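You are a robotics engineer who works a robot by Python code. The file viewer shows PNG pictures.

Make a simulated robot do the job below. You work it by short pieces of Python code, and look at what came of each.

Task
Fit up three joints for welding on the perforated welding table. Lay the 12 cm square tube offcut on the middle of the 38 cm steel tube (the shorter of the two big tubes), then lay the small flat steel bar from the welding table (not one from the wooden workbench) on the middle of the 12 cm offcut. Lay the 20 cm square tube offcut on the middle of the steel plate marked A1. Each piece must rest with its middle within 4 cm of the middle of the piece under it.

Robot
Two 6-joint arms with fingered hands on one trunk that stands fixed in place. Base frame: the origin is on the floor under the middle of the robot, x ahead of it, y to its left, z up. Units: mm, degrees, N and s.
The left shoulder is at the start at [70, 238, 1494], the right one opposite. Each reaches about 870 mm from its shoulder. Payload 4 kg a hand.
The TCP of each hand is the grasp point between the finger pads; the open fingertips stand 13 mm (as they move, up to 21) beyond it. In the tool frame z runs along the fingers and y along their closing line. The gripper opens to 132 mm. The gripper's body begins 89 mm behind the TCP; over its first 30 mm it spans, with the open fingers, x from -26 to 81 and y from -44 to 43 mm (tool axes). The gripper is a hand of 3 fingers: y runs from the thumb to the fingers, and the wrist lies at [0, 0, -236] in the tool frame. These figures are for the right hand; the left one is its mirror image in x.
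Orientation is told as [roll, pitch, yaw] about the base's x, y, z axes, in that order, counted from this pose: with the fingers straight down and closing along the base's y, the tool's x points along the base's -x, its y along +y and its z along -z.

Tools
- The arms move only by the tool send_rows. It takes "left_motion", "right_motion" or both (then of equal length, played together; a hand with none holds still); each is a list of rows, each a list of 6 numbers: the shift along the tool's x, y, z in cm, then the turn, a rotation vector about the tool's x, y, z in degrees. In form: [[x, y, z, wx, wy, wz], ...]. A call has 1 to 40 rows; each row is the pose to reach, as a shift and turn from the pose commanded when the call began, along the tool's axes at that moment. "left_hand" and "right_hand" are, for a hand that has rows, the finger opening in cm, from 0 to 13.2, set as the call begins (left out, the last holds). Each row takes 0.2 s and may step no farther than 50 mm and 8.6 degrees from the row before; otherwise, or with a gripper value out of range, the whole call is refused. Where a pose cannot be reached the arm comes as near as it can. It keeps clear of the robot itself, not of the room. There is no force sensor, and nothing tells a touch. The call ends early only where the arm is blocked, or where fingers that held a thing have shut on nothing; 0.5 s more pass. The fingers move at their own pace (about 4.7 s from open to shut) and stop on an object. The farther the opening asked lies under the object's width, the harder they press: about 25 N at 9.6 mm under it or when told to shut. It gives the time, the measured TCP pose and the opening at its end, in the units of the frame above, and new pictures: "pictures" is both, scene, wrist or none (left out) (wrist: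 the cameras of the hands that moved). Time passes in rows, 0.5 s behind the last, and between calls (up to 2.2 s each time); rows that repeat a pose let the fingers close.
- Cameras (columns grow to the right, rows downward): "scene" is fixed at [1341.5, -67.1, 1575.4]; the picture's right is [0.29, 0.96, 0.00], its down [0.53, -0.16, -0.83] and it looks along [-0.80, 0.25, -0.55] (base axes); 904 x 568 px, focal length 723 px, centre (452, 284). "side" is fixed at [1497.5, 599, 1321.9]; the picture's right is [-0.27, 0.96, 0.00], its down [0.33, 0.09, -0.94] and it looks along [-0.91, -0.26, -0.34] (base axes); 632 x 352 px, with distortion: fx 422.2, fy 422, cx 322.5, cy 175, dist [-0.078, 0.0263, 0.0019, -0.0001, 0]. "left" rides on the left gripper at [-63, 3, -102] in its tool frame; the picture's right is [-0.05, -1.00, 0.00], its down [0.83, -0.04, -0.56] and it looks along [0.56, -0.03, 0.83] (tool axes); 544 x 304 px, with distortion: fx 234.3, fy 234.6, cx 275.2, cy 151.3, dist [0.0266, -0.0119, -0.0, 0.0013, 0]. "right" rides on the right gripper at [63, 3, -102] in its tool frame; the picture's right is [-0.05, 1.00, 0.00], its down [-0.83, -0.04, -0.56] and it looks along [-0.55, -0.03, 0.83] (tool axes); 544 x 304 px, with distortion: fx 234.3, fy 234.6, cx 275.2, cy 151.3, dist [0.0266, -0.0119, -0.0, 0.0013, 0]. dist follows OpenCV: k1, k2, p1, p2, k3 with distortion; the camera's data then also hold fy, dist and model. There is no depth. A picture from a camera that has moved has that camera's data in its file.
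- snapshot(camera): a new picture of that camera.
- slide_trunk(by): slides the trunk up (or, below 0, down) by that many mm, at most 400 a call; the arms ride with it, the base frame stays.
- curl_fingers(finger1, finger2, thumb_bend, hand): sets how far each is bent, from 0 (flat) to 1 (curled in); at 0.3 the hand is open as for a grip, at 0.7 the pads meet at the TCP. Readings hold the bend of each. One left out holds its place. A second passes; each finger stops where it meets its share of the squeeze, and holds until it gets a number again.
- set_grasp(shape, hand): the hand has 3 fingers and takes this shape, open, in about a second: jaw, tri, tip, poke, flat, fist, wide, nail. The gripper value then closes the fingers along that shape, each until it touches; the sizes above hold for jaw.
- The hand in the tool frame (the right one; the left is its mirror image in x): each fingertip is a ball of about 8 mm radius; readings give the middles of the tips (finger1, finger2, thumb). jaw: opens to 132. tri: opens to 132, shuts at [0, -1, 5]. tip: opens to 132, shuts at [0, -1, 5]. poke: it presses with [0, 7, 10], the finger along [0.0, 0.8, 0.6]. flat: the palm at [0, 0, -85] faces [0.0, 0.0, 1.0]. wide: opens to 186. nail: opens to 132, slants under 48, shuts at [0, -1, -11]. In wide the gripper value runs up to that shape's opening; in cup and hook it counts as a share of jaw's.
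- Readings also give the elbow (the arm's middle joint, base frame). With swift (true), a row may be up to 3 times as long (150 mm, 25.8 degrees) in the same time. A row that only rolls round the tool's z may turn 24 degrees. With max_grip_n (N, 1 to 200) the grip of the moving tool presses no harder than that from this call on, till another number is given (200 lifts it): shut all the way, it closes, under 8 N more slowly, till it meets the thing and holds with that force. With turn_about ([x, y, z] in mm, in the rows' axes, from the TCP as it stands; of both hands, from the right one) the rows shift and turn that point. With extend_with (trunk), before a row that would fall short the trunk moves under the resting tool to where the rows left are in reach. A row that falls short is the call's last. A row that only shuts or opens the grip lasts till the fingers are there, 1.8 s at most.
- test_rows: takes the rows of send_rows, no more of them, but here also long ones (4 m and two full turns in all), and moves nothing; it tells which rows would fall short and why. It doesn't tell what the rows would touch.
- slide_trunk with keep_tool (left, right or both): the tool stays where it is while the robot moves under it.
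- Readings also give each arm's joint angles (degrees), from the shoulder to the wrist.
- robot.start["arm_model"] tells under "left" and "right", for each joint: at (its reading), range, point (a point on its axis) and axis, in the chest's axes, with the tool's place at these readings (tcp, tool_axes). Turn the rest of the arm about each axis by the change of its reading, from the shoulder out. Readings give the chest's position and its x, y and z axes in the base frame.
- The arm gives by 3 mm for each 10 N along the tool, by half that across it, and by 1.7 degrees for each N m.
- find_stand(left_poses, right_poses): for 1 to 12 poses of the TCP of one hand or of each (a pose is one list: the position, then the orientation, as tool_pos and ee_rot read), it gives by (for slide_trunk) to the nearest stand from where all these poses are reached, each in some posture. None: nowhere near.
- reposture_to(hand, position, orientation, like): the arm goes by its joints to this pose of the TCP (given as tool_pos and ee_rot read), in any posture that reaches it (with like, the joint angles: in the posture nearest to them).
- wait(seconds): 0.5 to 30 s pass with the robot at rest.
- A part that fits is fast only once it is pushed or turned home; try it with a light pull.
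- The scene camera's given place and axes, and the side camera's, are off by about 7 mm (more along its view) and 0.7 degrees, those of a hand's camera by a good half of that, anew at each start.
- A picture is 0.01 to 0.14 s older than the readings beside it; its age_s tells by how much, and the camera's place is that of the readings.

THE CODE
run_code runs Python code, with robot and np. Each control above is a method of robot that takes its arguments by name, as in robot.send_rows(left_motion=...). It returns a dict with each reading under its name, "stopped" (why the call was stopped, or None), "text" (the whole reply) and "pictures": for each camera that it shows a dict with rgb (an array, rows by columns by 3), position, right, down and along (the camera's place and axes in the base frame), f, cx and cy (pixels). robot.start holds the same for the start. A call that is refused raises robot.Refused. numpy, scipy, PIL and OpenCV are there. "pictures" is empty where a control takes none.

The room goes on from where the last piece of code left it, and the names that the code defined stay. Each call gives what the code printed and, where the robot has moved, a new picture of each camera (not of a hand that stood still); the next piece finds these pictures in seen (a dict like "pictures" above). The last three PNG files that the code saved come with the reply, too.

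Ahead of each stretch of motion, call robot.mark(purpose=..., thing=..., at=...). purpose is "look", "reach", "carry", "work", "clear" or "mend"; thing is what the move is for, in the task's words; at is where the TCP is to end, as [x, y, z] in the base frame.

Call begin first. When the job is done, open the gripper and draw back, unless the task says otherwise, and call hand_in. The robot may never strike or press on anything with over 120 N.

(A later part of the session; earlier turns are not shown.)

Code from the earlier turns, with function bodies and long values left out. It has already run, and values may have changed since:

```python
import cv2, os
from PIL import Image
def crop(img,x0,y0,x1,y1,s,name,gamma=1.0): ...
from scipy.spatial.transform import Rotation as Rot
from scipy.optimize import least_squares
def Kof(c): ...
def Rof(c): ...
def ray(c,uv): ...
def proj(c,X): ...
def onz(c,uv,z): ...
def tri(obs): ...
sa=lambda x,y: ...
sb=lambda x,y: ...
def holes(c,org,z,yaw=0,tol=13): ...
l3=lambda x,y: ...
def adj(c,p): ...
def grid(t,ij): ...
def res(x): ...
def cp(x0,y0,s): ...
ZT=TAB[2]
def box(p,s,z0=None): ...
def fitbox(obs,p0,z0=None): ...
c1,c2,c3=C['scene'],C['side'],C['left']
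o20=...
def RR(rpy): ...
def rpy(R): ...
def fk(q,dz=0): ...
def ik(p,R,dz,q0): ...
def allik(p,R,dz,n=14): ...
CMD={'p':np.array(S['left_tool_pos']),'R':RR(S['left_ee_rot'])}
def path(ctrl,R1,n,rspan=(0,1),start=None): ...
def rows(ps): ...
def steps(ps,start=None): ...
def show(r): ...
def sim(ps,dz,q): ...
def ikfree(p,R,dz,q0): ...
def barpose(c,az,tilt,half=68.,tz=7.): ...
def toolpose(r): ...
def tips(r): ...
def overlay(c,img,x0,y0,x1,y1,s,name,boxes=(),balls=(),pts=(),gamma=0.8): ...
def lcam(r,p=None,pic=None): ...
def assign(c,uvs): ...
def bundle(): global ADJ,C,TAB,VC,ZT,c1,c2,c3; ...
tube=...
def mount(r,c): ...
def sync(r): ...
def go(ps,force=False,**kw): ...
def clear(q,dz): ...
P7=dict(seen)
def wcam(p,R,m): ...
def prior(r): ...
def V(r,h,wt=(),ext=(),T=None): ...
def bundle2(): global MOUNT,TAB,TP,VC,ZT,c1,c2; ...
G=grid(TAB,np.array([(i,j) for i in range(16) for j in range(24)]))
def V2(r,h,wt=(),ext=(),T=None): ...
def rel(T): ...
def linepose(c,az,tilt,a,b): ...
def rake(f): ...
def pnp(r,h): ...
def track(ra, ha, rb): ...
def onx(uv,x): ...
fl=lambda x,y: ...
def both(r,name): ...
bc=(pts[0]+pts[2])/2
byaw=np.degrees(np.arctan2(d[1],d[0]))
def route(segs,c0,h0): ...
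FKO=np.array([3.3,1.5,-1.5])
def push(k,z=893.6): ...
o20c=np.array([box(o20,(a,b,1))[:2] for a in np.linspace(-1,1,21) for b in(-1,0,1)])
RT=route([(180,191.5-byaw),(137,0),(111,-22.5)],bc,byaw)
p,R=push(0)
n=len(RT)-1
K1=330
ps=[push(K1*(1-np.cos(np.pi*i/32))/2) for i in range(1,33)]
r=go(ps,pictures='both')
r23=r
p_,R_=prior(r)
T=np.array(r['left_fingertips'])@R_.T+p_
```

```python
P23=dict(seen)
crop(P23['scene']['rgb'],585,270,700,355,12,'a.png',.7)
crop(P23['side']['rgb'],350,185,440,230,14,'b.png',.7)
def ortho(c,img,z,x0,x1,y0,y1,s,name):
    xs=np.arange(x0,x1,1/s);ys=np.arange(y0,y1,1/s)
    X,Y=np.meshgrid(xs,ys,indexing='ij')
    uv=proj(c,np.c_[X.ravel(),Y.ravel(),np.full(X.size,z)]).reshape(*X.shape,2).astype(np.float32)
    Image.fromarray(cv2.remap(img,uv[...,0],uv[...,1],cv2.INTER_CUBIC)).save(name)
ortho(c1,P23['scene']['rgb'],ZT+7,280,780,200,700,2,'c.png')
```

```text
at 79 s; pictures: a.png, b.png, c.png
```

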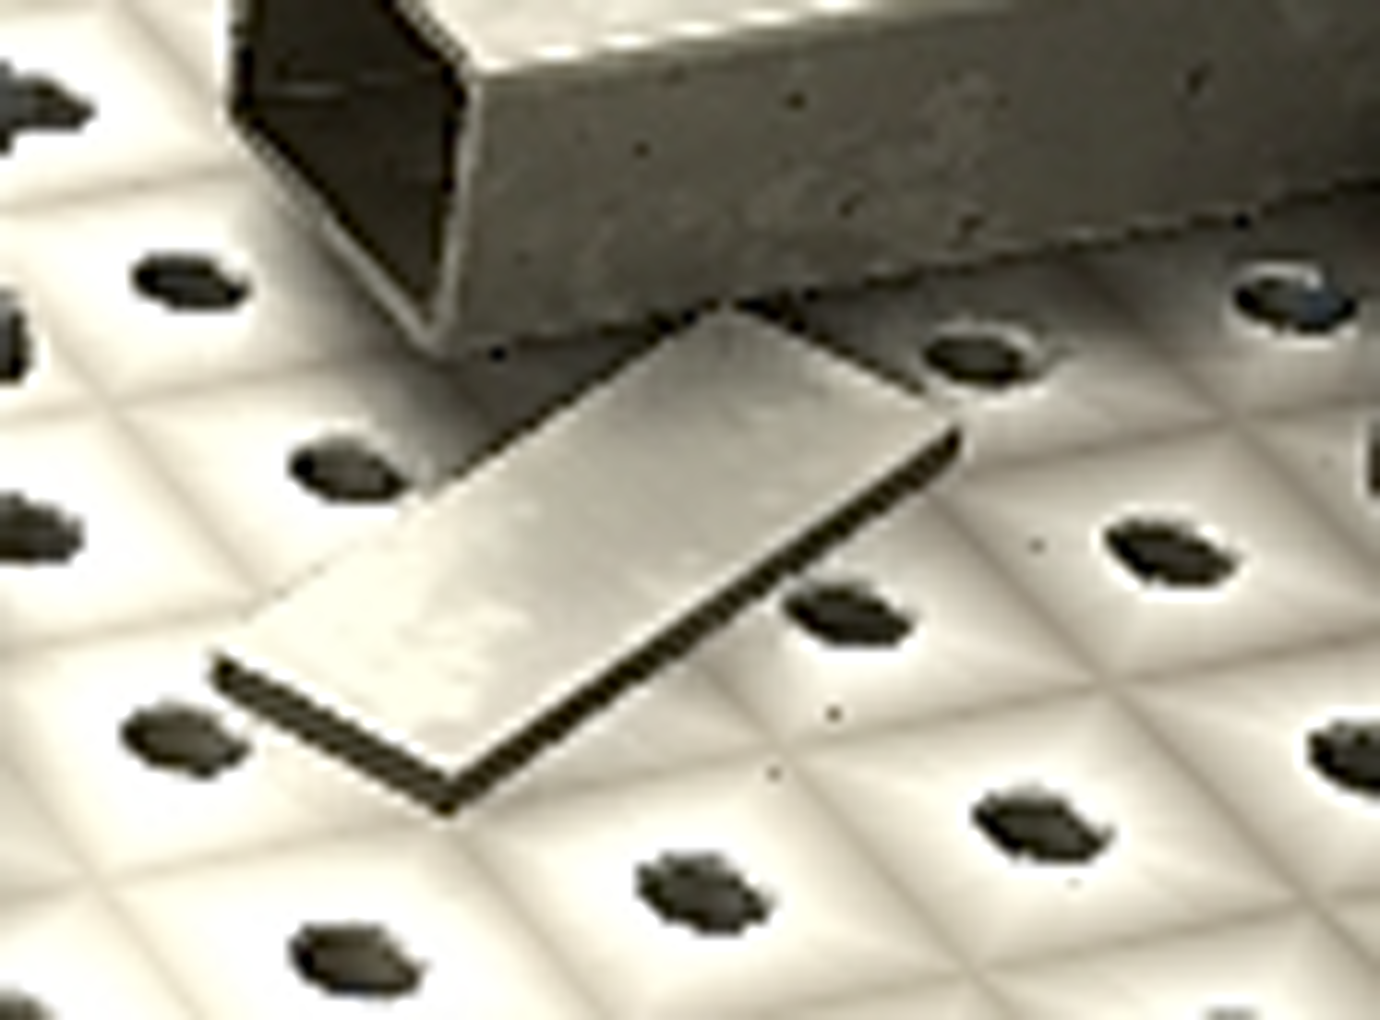

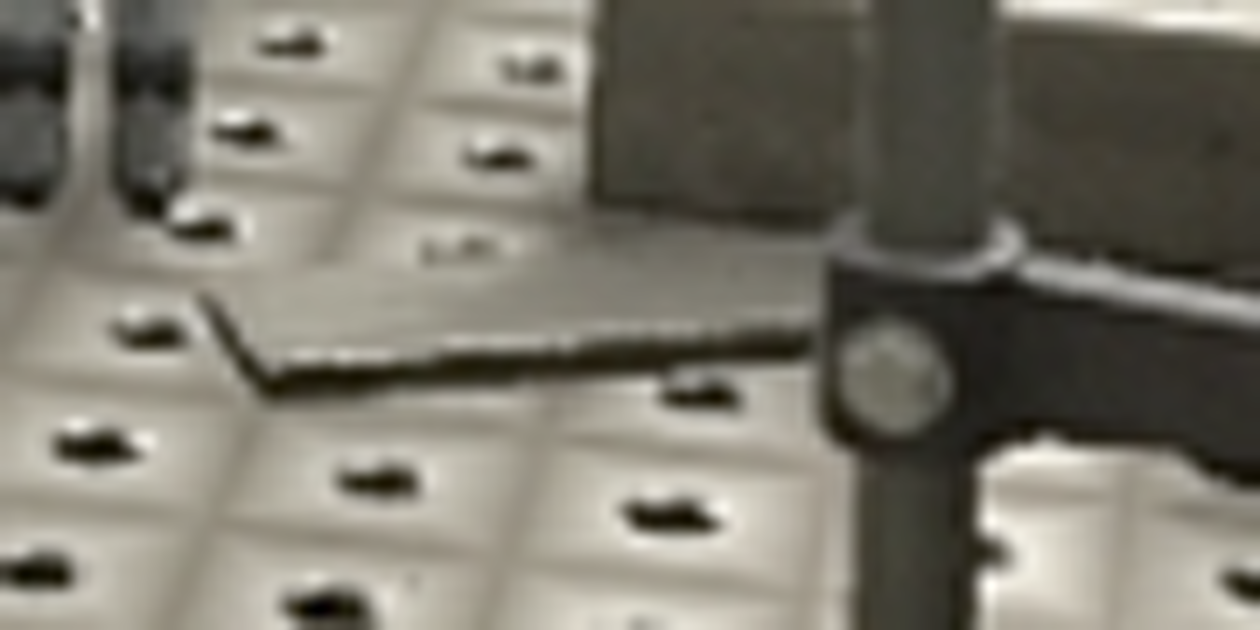

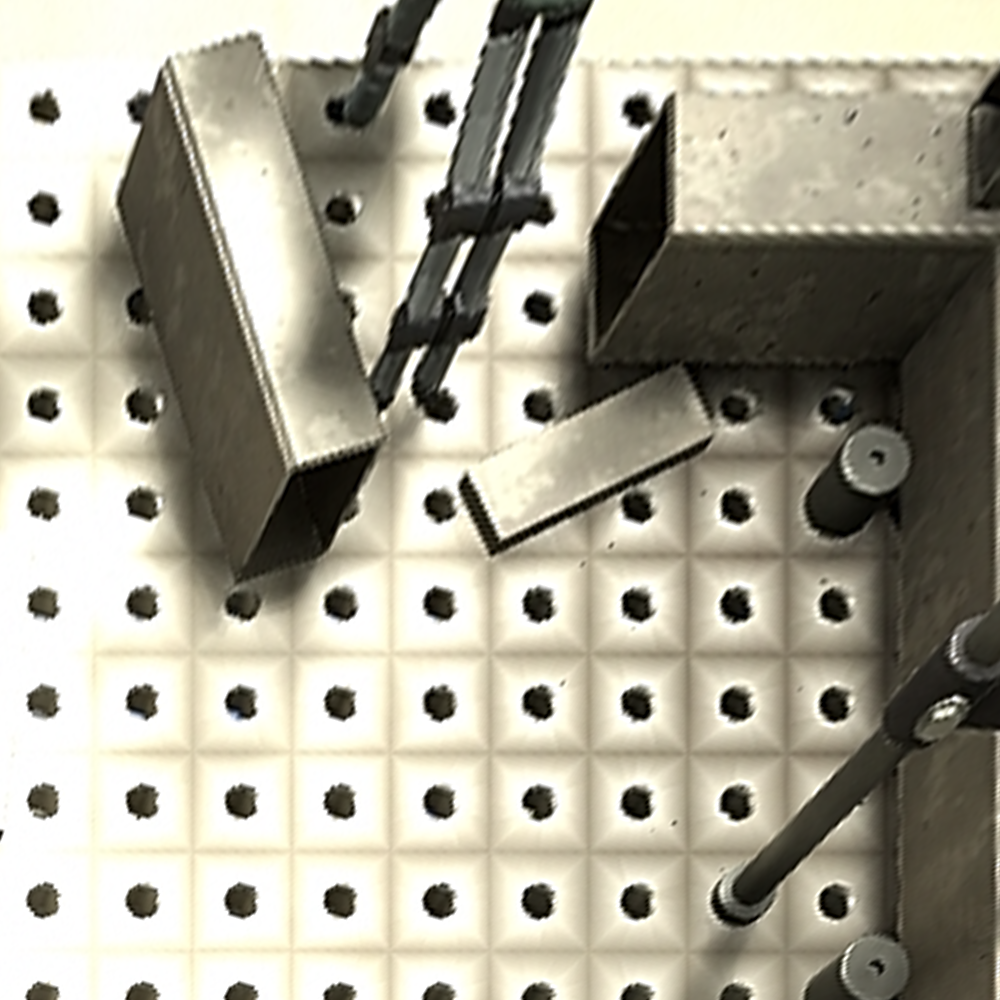

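```python
M=cp(585,270,12);M2=cp(350,185,14)
bar4=fitbox([(c1,(-1,1,1),M(210,650)),(c1,(-1,1,0),M(208,686)),(c1,(-1,-1,1),M(450,778)),(c1,(-1,-1,0),M(446,820)),(c1,(1,-1,1),M(964,420)),(c1,(1,-1,0),M(958,458)),(c1,(1,1,1),M(728,302)),(c2,(-1,-1,1),M2(272,375)),(c2,(-1,1,1),M2(200,288))],[505,495,116,120,39,7])
print('tube corner',onz(c1,M(432,358),ZT),onz(c1,M(230,118),ZT),'B corner',box(bar4,(1,1,0)))
d=np.abs(P23['scene']['rgb'].astype(int)-P7['scene']['rgb']).mean(2)
Image.fromarray(np.clip(d*4,0,255).astype(np.uint8)[180:480,400:904]).resize((1512,900)).save('a.png')
CN=np.array([463.5,494.5]);Bc=box(bar4,(1,1,0))[:2];Bc[0]=max(Bc[0],463.5)
def swing(a,gap=0.,h=10.0):
    # a: how far the bar has been turned clockwise
    az=bar4[2]-90-a;w=np.array([np.cos(np.radians(az)),np.sin(np.radians(az))]);u=np.array([w[1],-w[0]])
    if az>=0: o=np.array([CN[0]+(Bc[0]-CN[0])*az/(bar4[2]-90),Bc[1]]);m=o+83*u
    else: m=CN+(83-(Bc[1]-CN[1]))*u
    m=m+(39.2+8.6+gap)*w
    ta,tb=np.array([0,-24.,4.3]),np.array([11,23.,5])
    Q=Rot.align_vectors([[0,1,0]],[(tb-ta)/np.linalg.norm(tb-ta)])[0].as_matrix();R=RR([0,0,az])@Q
    return np.array([*m,879.5+h])-R@((ta+tb)/2),R
AT=bar4[2]-90+80
q=np.array(r23['left_joint angles'],float)
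for a in np.linspace(0,AT,7):
    p,R=swing(a);q,e=ik(p-FKO,R,-55,[20,25,0,70,25,-85,80]);print('%.0f'%a,p,rpy(R),q,'e%.1f'%e)
print(ik(np.array([306,440,893.6])-FKO,RR([0,0,280]),-55,q),ik(np.array([283,436,886])-FKO,RR([0,0,10]),-55,[-20,50,0,110,40,-80,100]))
```

```text
[505.6 495.6 116.6 121.   39.3   6.7] res 0.5391574892177005
tube corner [452.4 499.6 880.3] [386.7 500.8 880.3] B corner [460.9 540.9 880.3]
0 [548.6 489.7 894.1] [ 0.8  0.1 13.4] [ 35.9  25.2   0.   39.3  19.7 -78.7  83.9] e0.0
18 [529.  466.2 894.1] [ 0.8  0.1 -4.4] [ 27.   25.    0.   54.   21.5 -83.7  71.2] e0.0
36 [510.3 449.2 894.1] [  0.8   0.1 -22.1] [ 20.9  25.1   0.   63.4  22.7 -86.2  56.9] e0.0
53 [494.2 437.1 894.1] [  0.8   0.1 -39.9] [ 16.4  25.4   0.   69.9  23.7 -87.6  41.7] e0.0
71 [475.3 430.5 894.1] [  0.8   0.1 -57.7] [ 11.9  26.4   0.   75.8  25.4 -88.4  26.1] e0.0
89 [455.2 429.9 894.1] [  0.8   0.1 -75.4] [  7.5  28.3   0.   80.7  27.8 -88.4  10.2] e0.0
107 [435.9 435.5 894.1] [  0.8   0.1 -93.2] [  3.5  31.    0.   84.2  31.  -87.6  -6.2] e0.0
(array([-25.4,  48.7,   0. , 104.9,  44.7, -74.8,  21.5]), np.float64(2.762553790106808e-13)) (array([-30.4,  50.1,   0. , 106.9,  44.4, -71.1, 113.6]), np.float64(4.286440821861961e-13))
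at 79 s; pictures: a.png
```

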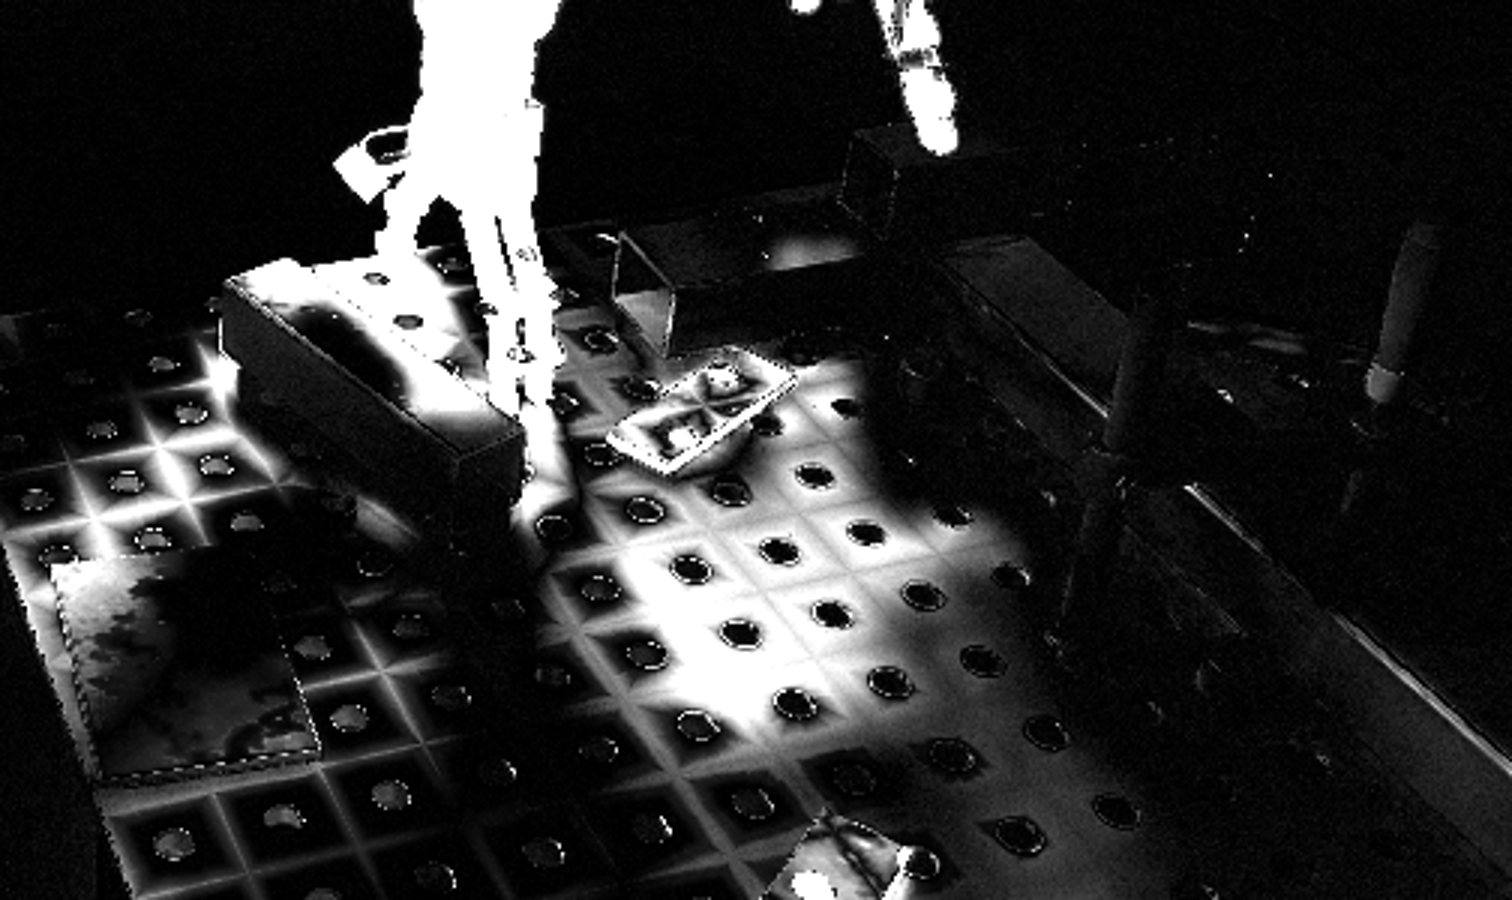

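```python
p,R=swing(0,gap=7)
robot.mark(purpose='mend',thing='small flat steel bar',at=p.tolist())
r=robot.slide_trunk(by=106);CMD['p']=CMD['p']+[0,0,106];print(sync(r)[0],CMD['p'])
ps=path([p+[0,0,95],p],R,19,(0,.95));print(steps(ps))
r=go(ps,left_hand=3.0,pictures='both');r24=r
p_,R_=prior(r);T=np.array(r['left_fingertips'])@R_.T+p_
Rb4=Rot.from_euler('z',bar4[2]-90,degrees=True).as_matrix();print((T-[*bar4[:2],879.5])@Rb4)
overlay(wcam(p_,R_,MOUNT),r['pictures']['left']['rgb'],0,0,544,304,3,'a.png',[(bar4,None),(tube,878.5)],T,G)
```

```text
[403.3 392.  998.9] [403.8 391.6 999.6]
(np.float64(19.189209066724963), np.float64(8.216158328991707))
stopped None | cmd [554.9 492.8 894.1] [ 0.8  0.1 13.4]
   clock 84.6
   left_tool_pos [555.9, 493.8, 895.1]
   left_ee_rot [0.6, 0.2, 13.2]
   left_gripper_width 30.2
   left_fingertips [[-12.1, 23.0, 5.3], [12.3, 23.2, 5.0], [-0.4, -24.3, 4.0]]
   left_joint angles [39.2, 25.0, 0.0, 33.9, 19.1, -76.6, 82.2]
   left_elbow [278.6, 373.1, 1235.4]
   chest position [4.3, 0.4, 1439.0]
  * left joints allow a turn about the tool's z of: [250.0, -90.0]
   sync [555.3 493.2 894. ]
[[ 60.8  -4.2  10.6]
 [ 37.1   1.7  11. ]
 [ 38.5 -47.5  11.4]]
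at 85 s; pictures: scene, right, left, side, a.png
```

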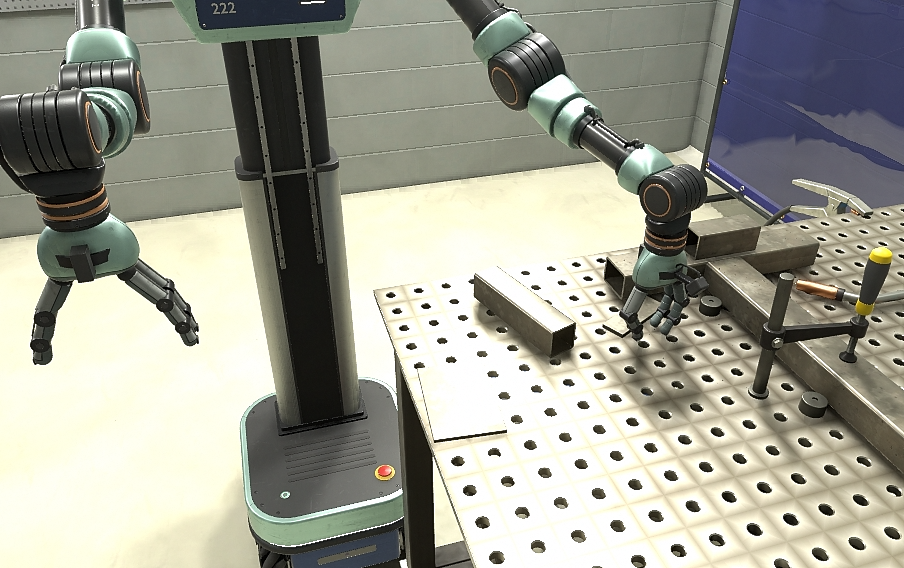

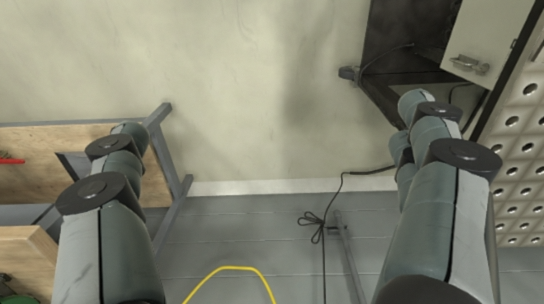

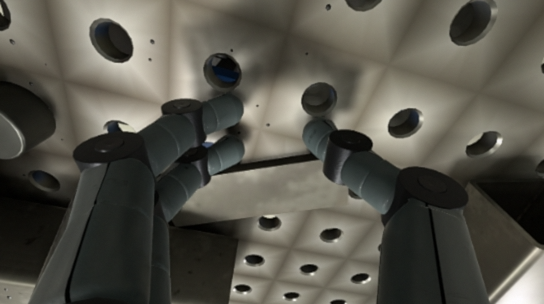

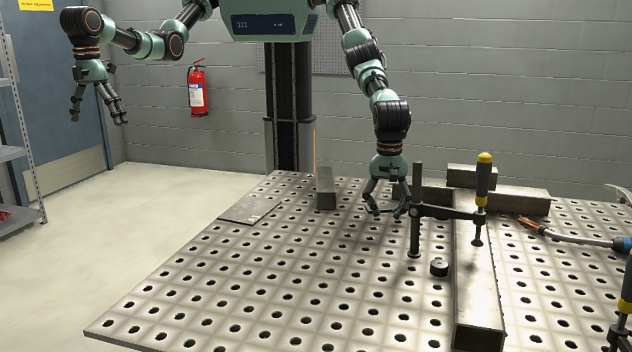

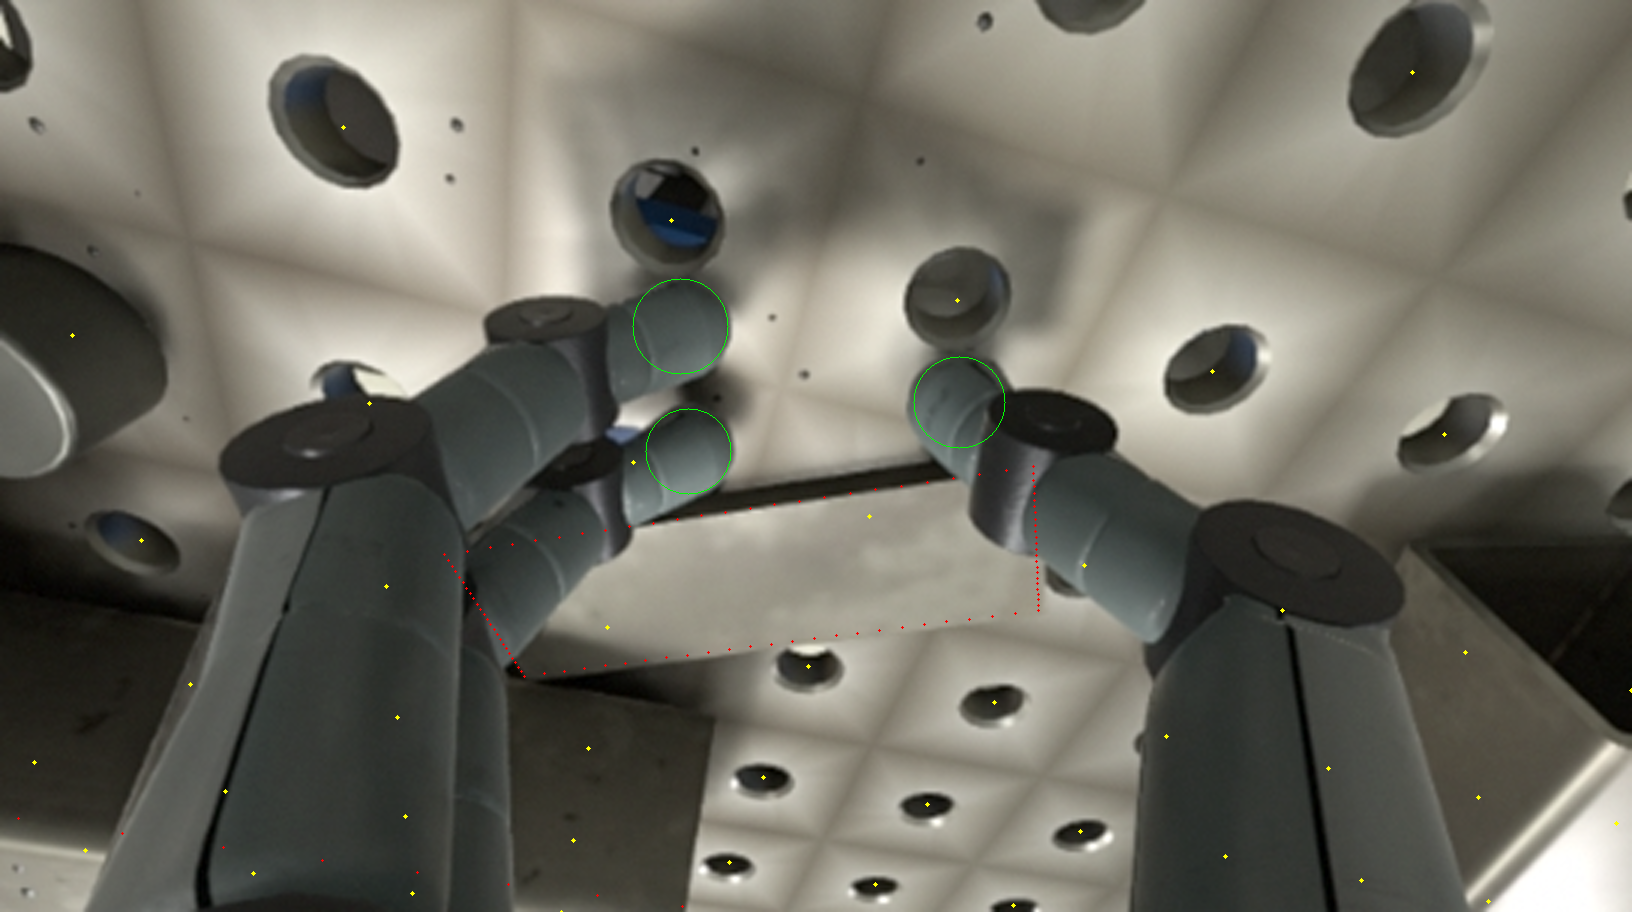

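```python
h24=[(334,121),(667,217),(957,298),(1217,369),(1452,433),(993,705),(762,779),(927,807),(1082,834),(727,865),(874,887)]
p_,R_=pnp(r24,h24);cw=wcam(p_,R_,MOUNT);o=p_-CMD['p'];print('seen-cmd',o)
cn=onz(cw,l3(715,717),ZT+2);print(cn,onz(cw,l3(540,682),ZT+2))
assert np.linalg.norm(cn[:2]-CN)<5
CN=cn[:2]
ps=[]
for i in range(1,25):
    f=(1-np.cos(np.pi*i/24))/2;p,R=swing(AT*f,gap=7*max(0,1-i/4),h=9.4);ps.append((p-[o[0],o[1],0],R))
print(steps(ps))
robot.mark(purpose='mend',thing='small flat steel bar',at=ps[-1][0].tolist())
r=go(ps,pictures='both');r25=r
p_,R_=prior(r);T=np.array(r['left_fingertips'])@R_.T+p_
overlay(wcam(p_,R_,MOUNT),r['pictures']['left']['rgb'],0,0,544,304,3,'a.png',[(tube,878.5)],T,G)
crop(r['pictures']['scene']['rgb'],550,250,665,335,12,'b.png',.7)
```

```text
pnp [-1.2 -0.5 -1.2  0.1  0.   0. ] res 0.889045063665435
seen-cmd [-0.8  0.5 -0.1]
[451.6 493.2 882.3] [453.4 537.6 882.3]
Traceback (most recent call last):
  File "code54", line 5, in <module>
    assert np.linalg.norm(cn[:2]-CN)<5
           ^^^^^^^^^^^^^^^^^^^^^^^^^^^
AssertionError
at 85 s; pictures: none, as the robot has not moved
```

```python
h23=[(388,200),(710,262),(998,316),(685,499),(921,535),(1142,568),(451,635),(667,661),(868,687),(1058,711),(996,817)]
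cw23=wcam(*pnp(r23,h23),MOUNT)
print(tri([(cw,l3(715,717)),(c1,M(432,358)),(c2,M2(592,203))]))
print('near lower',tri([(cw23,l3(500,718)),(VC[2],l3(686,55)),(VC[1],l3(656,74))]))
print('far lower',tri([(cw23,l3(778,748)),(c1,M(228,122))]))
print('near upper',tri([(c1,M(478,70)),(VC[1],l3(606,17))]))
crop(r23['pictures']['left']['rgb'],110,200,320,304,8,'a.png',.5)
crop(r24['pictures']['left']['rgb'],140,180,300,304,9,'b.png',.45)
crop(P23['scene']['rgb'],690,250,904,480,6,'c.png',.5)
```

```text
pnp [-0.8  0.2 -0.5 -0.2  0.1 -0.1] res 0.8614322949303255
(array([460. , 494.8, 887.7]), [0.9803032076292063, 1.2511045994101806, 1.4761239683065122])
near lower (array([461.9, 494.4, 887.2]), [0.18946077226859737, 1.4196271951613226, 1.4139040331344386])
far lower (array([393.7, 496.5, 885. ]), [0.3214701383651928, 0.3214701383653208])
near upper (array([462.5, 493.3, 936.3]), [0.24662458754012997, 0.24662458754005498])
at 85 s; pictures: a.png, b.png, c.png
```

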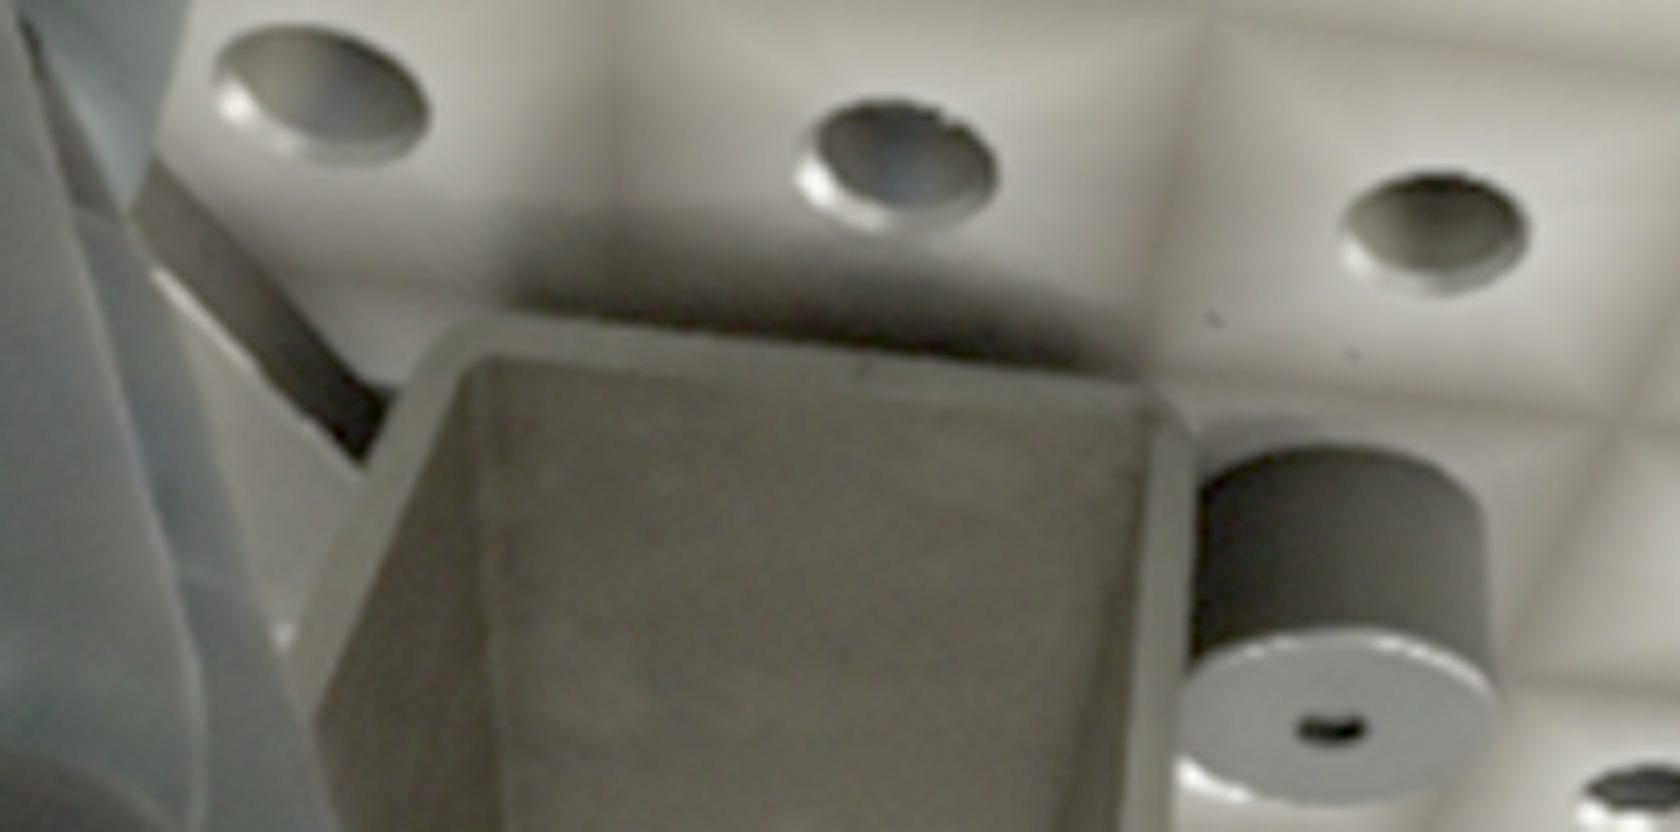

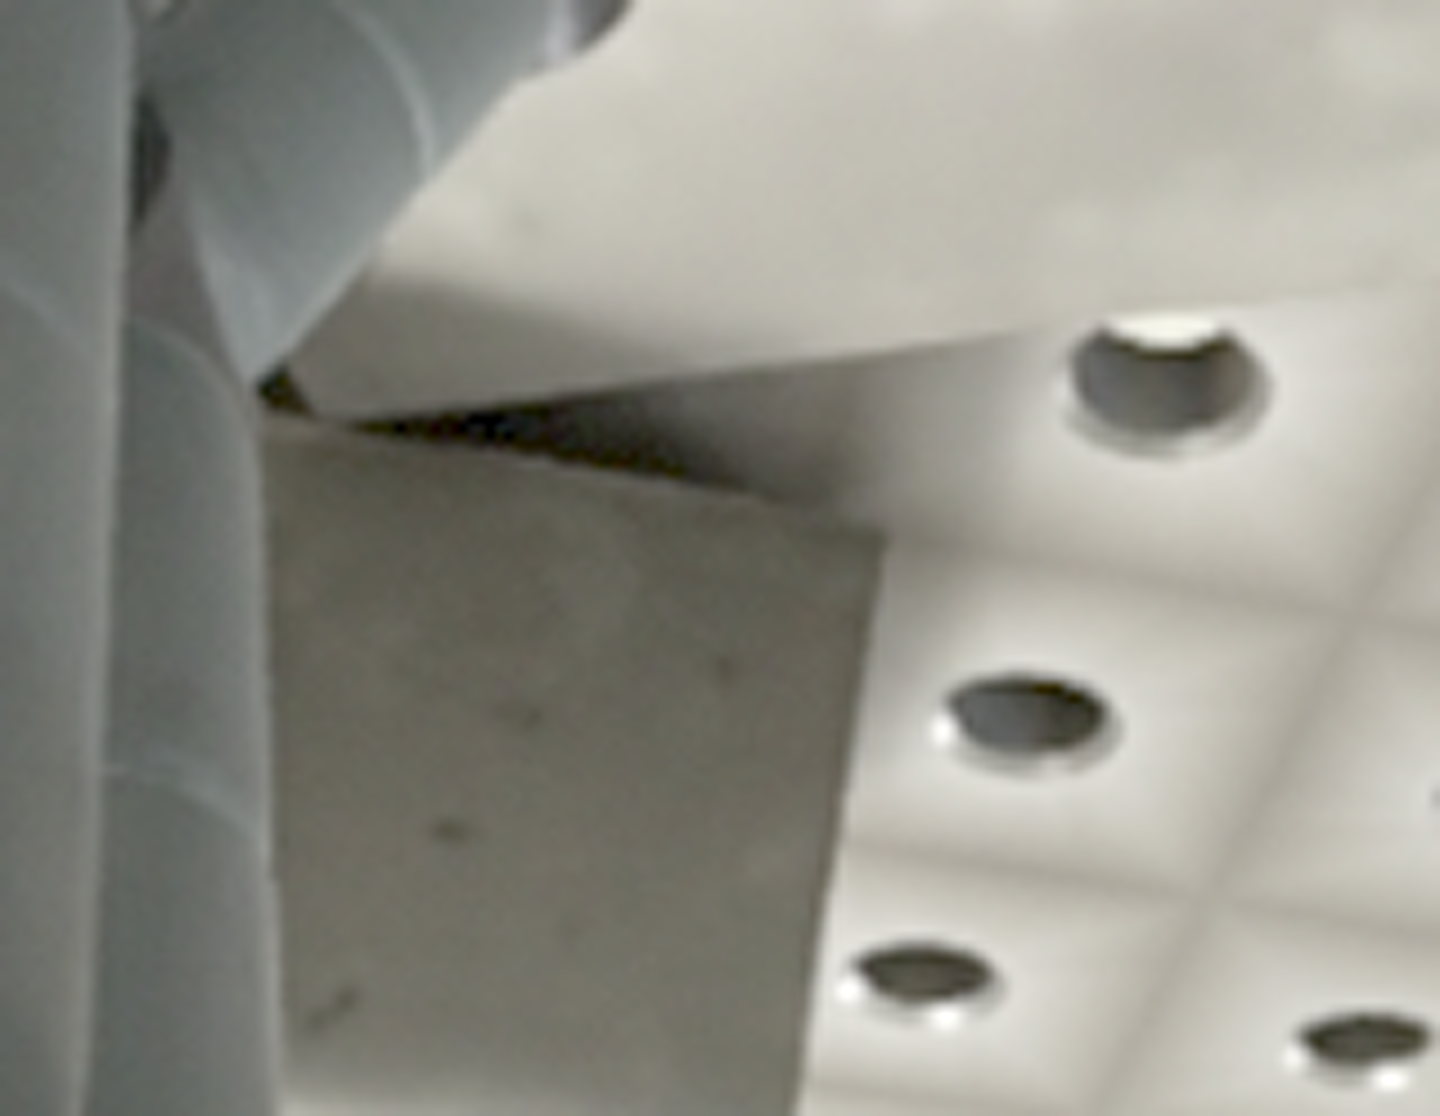

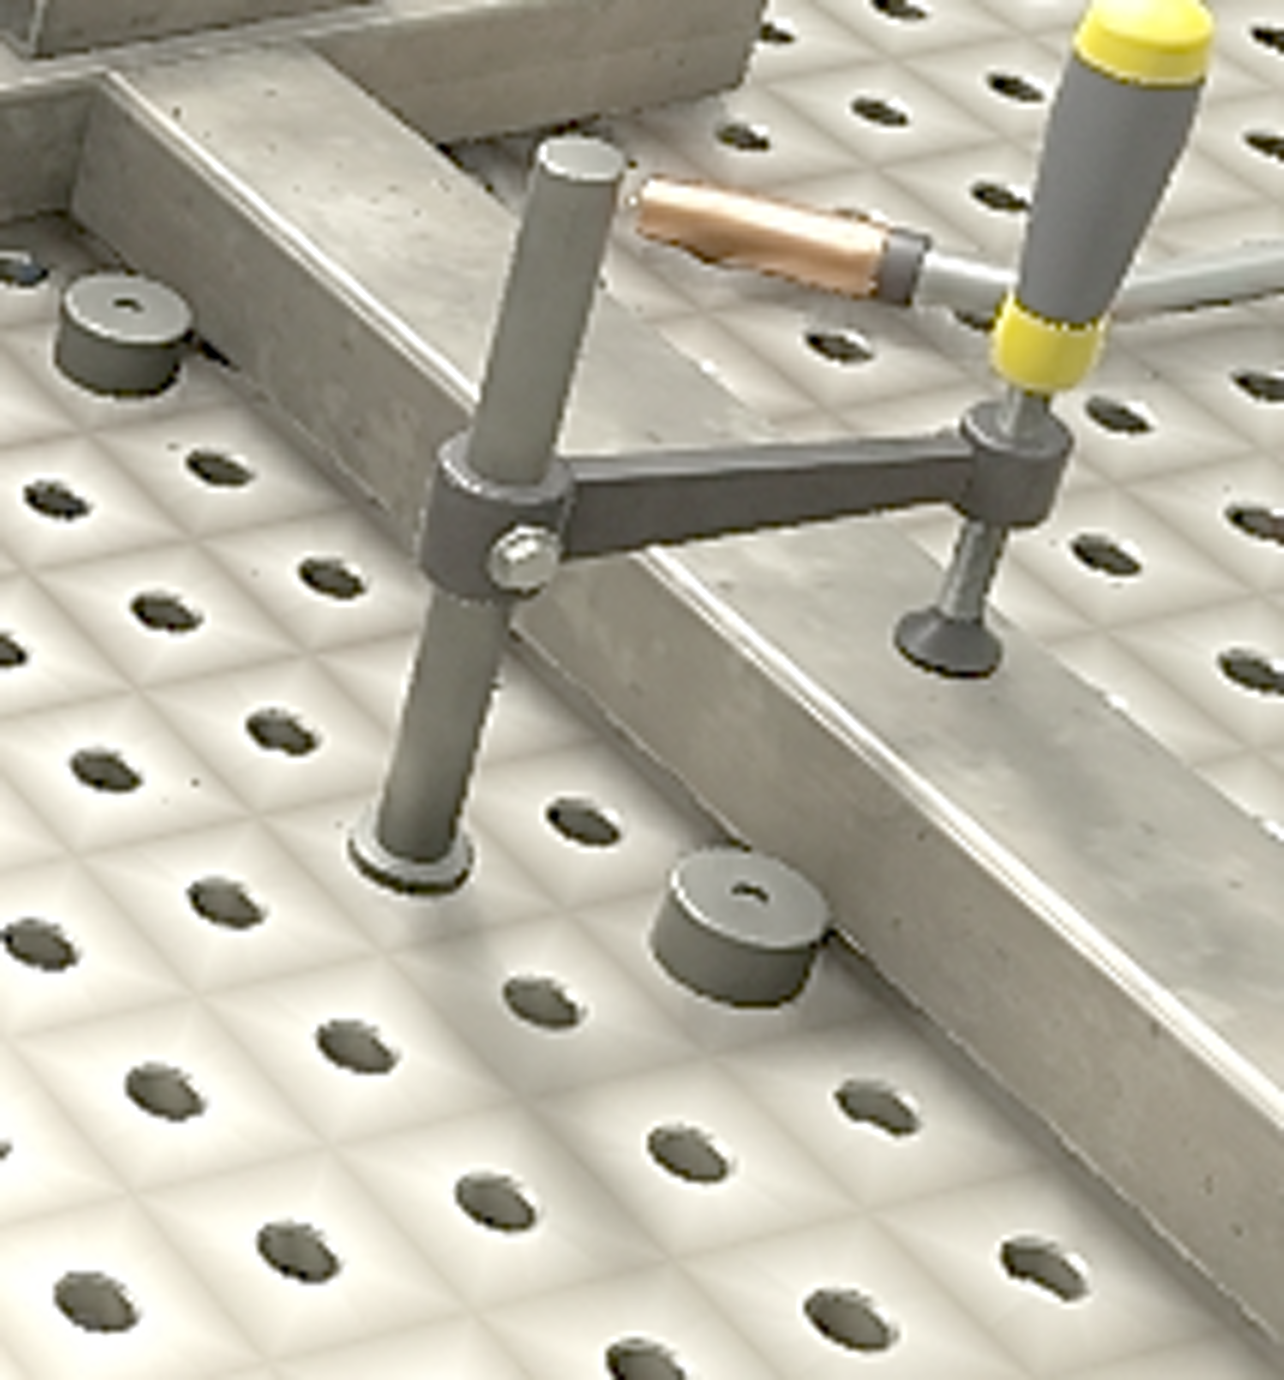

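```python
CN=np.array([461.3,494.0]);Bc=box(bar4,(1,1,0))[:2];Bc[0]=461.3
ps=[]
for i in range(1,25):
    f=(1-np.cos(np.pi*i/24))/2;p,R=swing(AT*f,gap=7*max(0,1-i/4),h=9.4);ps.append((p-[o[0],o[1],0],R))
print(steps(ps))
robot.mark(purpose='mend',thing='small flat steel bar',at=ps[-1][0].tolist())
r=go(ps,pictures='both');r25=r
p_,R_=prior(r);T=np.array(r['left_fingertips'])@R_.T+p_
overlay(wcam(p_,R_,MOUNT),r['pictures']['left']['rgb'],0,0,544,304,3,'a.png',[],T,G)
crop(r['pictures']['scene']['rgb'],550,250,665,335,12,'b.png',.7)
```

```text
(np.float64(9.98367715129004), np.float64(6.9539985884438344))
stopped None | cmd [434.9 434.7 893.5] [  0.8   0.1 -93.2]
   clock 89.9
   left_tool_pos [441.0, 430.6, 893.2]
   left_ee_rot [1.7, -0.4, -85.2]
   left_gripper_width 29.3
   left_fingertips [[-11.0, 25.8, 5.7], [12.3, 23.2, 5.0], [-0.9, -21.9, 4.5]]
   left_joint angles [3.1, 30.9, 0.0, 84.7, 31.2, -86.6, 2.1]
   left_elbow [117.3, 402.4, 1166.0]
   chest position [6.9, -1.5, 1438.5]
  * left joints allow a turn about the tool's z of: [160.0, -170.0]
   sync [434.9 433.8 892.8]
at 90 s; pictures: scene, left, side, a.png, b.png
```

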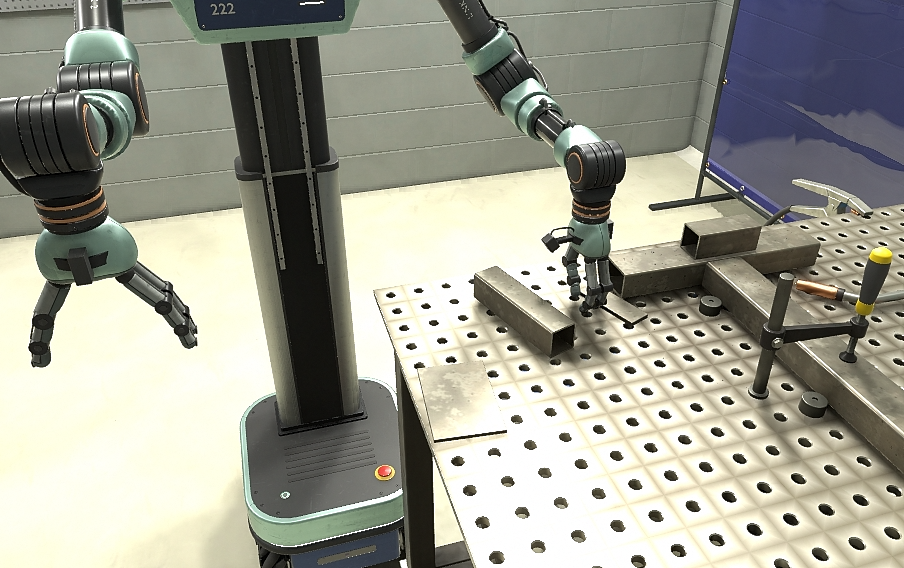

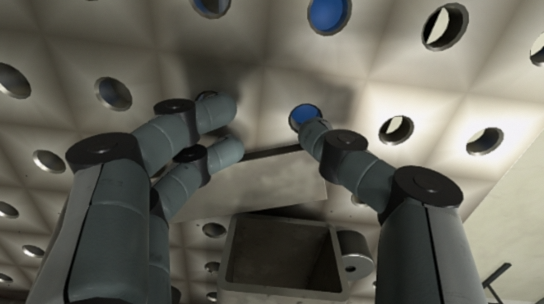

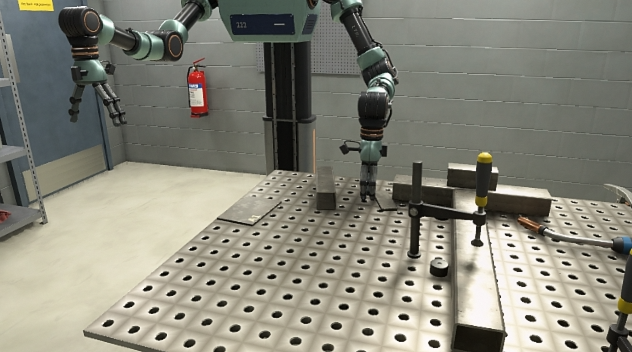

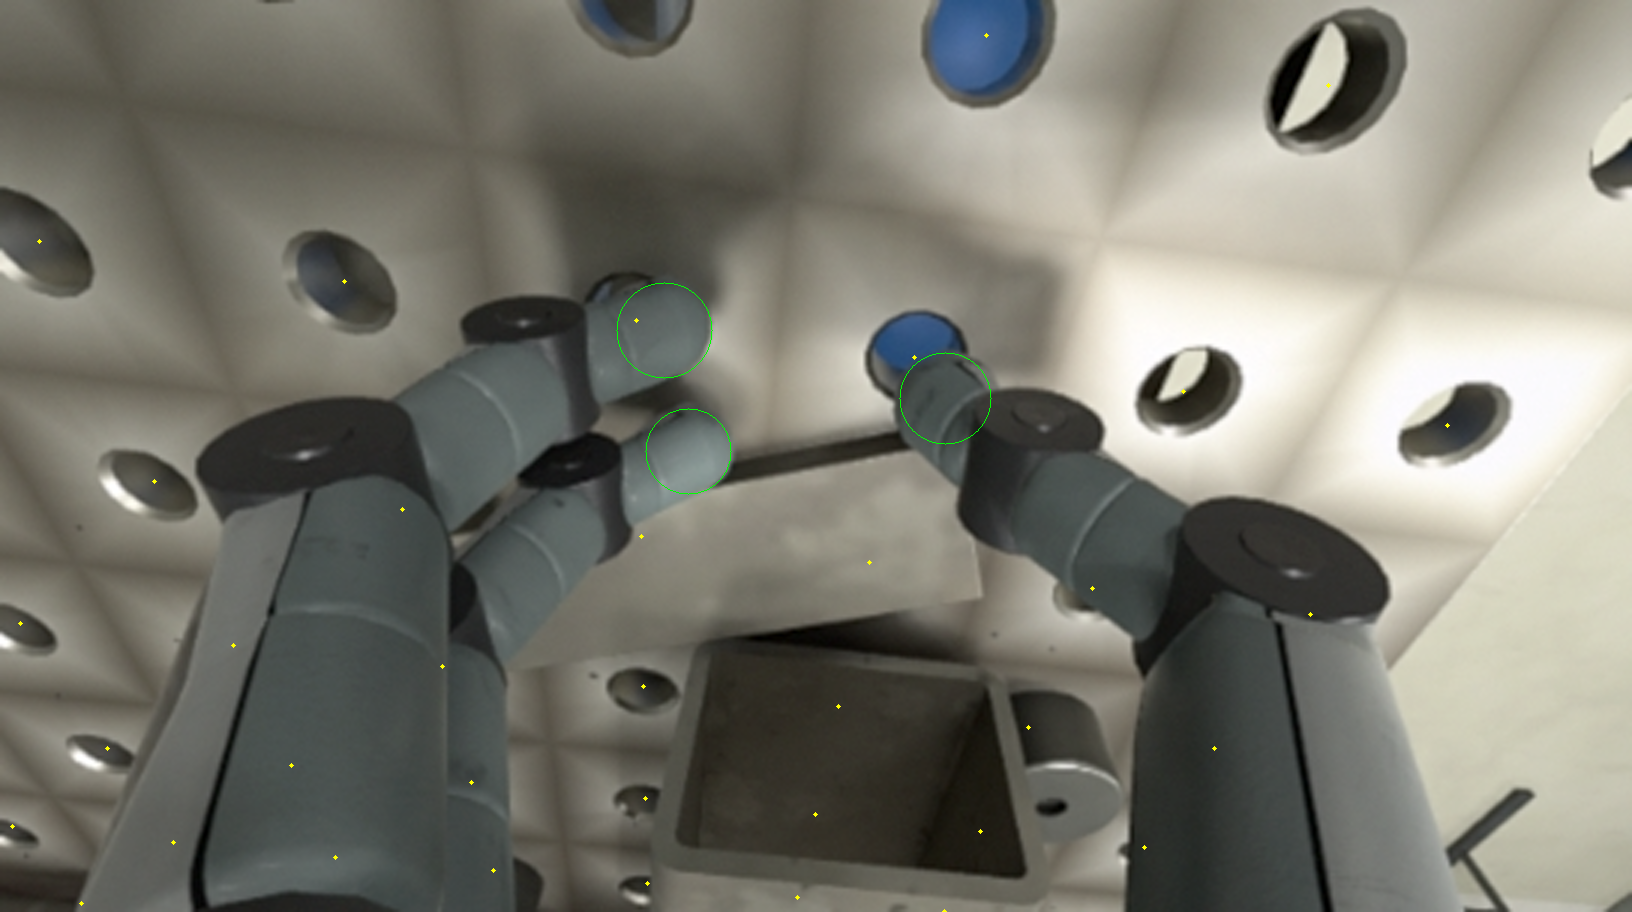

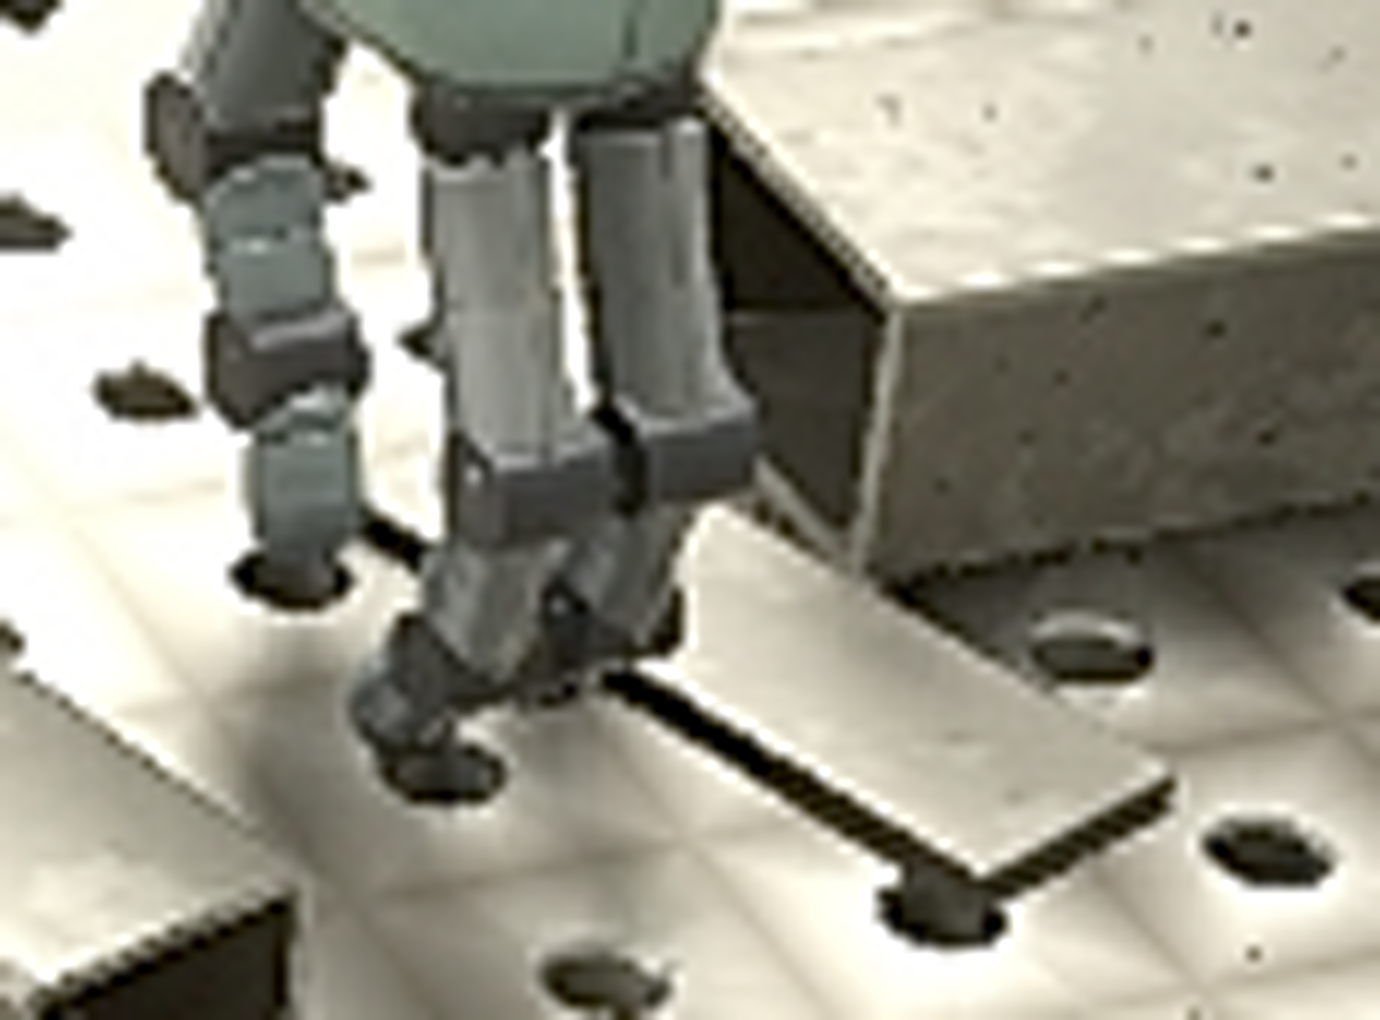

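```python
h25=[(340,281),(1335,81),(1188,391),(1454,424),(147,486),(642,691),(101,753)]
p25,R25=pnp(r25,h25);cw=wcam(p25,R25,MOUNT)
M3=cp(550,250,12)
bar5=fitbox([(c1,(-1,1,1),M3(985,878)),(c1,(-1,-1,1),M3(1177,772)),(c1,(-1,-1,0),M3(1172,806)),(cw,(1,-1,1),l3(982,597))]+[],[465,475,199,120,39,7]) if False else None
def fitfix(obs,p0,dims=(119.7,39.2,7.0),z0=None):
    f=least_squares(lambda p:np.concatenate([proj(c,box([*p,*dims],s,z0))[0]-uv for c,s,uv in obs]),p0);print(f.x,'res',np.abs(f.fun).max());return np.r_[f.x,dims]
bar5=fitfix([(c1,(-1,1,1),M3(985,878)),(c1,(-1,-1,1),M3(1177,772)),(c1,(-1,-1,0),M3(1172,806)),(cw,(1,-1,1),l3(982,597))],[465,475,199])
overlay(cw,r25['pictures']['left']['rgb'],100,100,444,304,4,'a.png',[(bar5,None)])
print(p25,rpy(R25))
```

```text
pnp [-0.1  0.5 -1.1 -0.1  0.1 -0. ] res 1.207635371483775
[463.9 476.9 200.9] res 0.7798212989882245
[441.  430.9 893.1] [  1.6  -0.5 -85.2]
at 90 s; pictures: a.png
```

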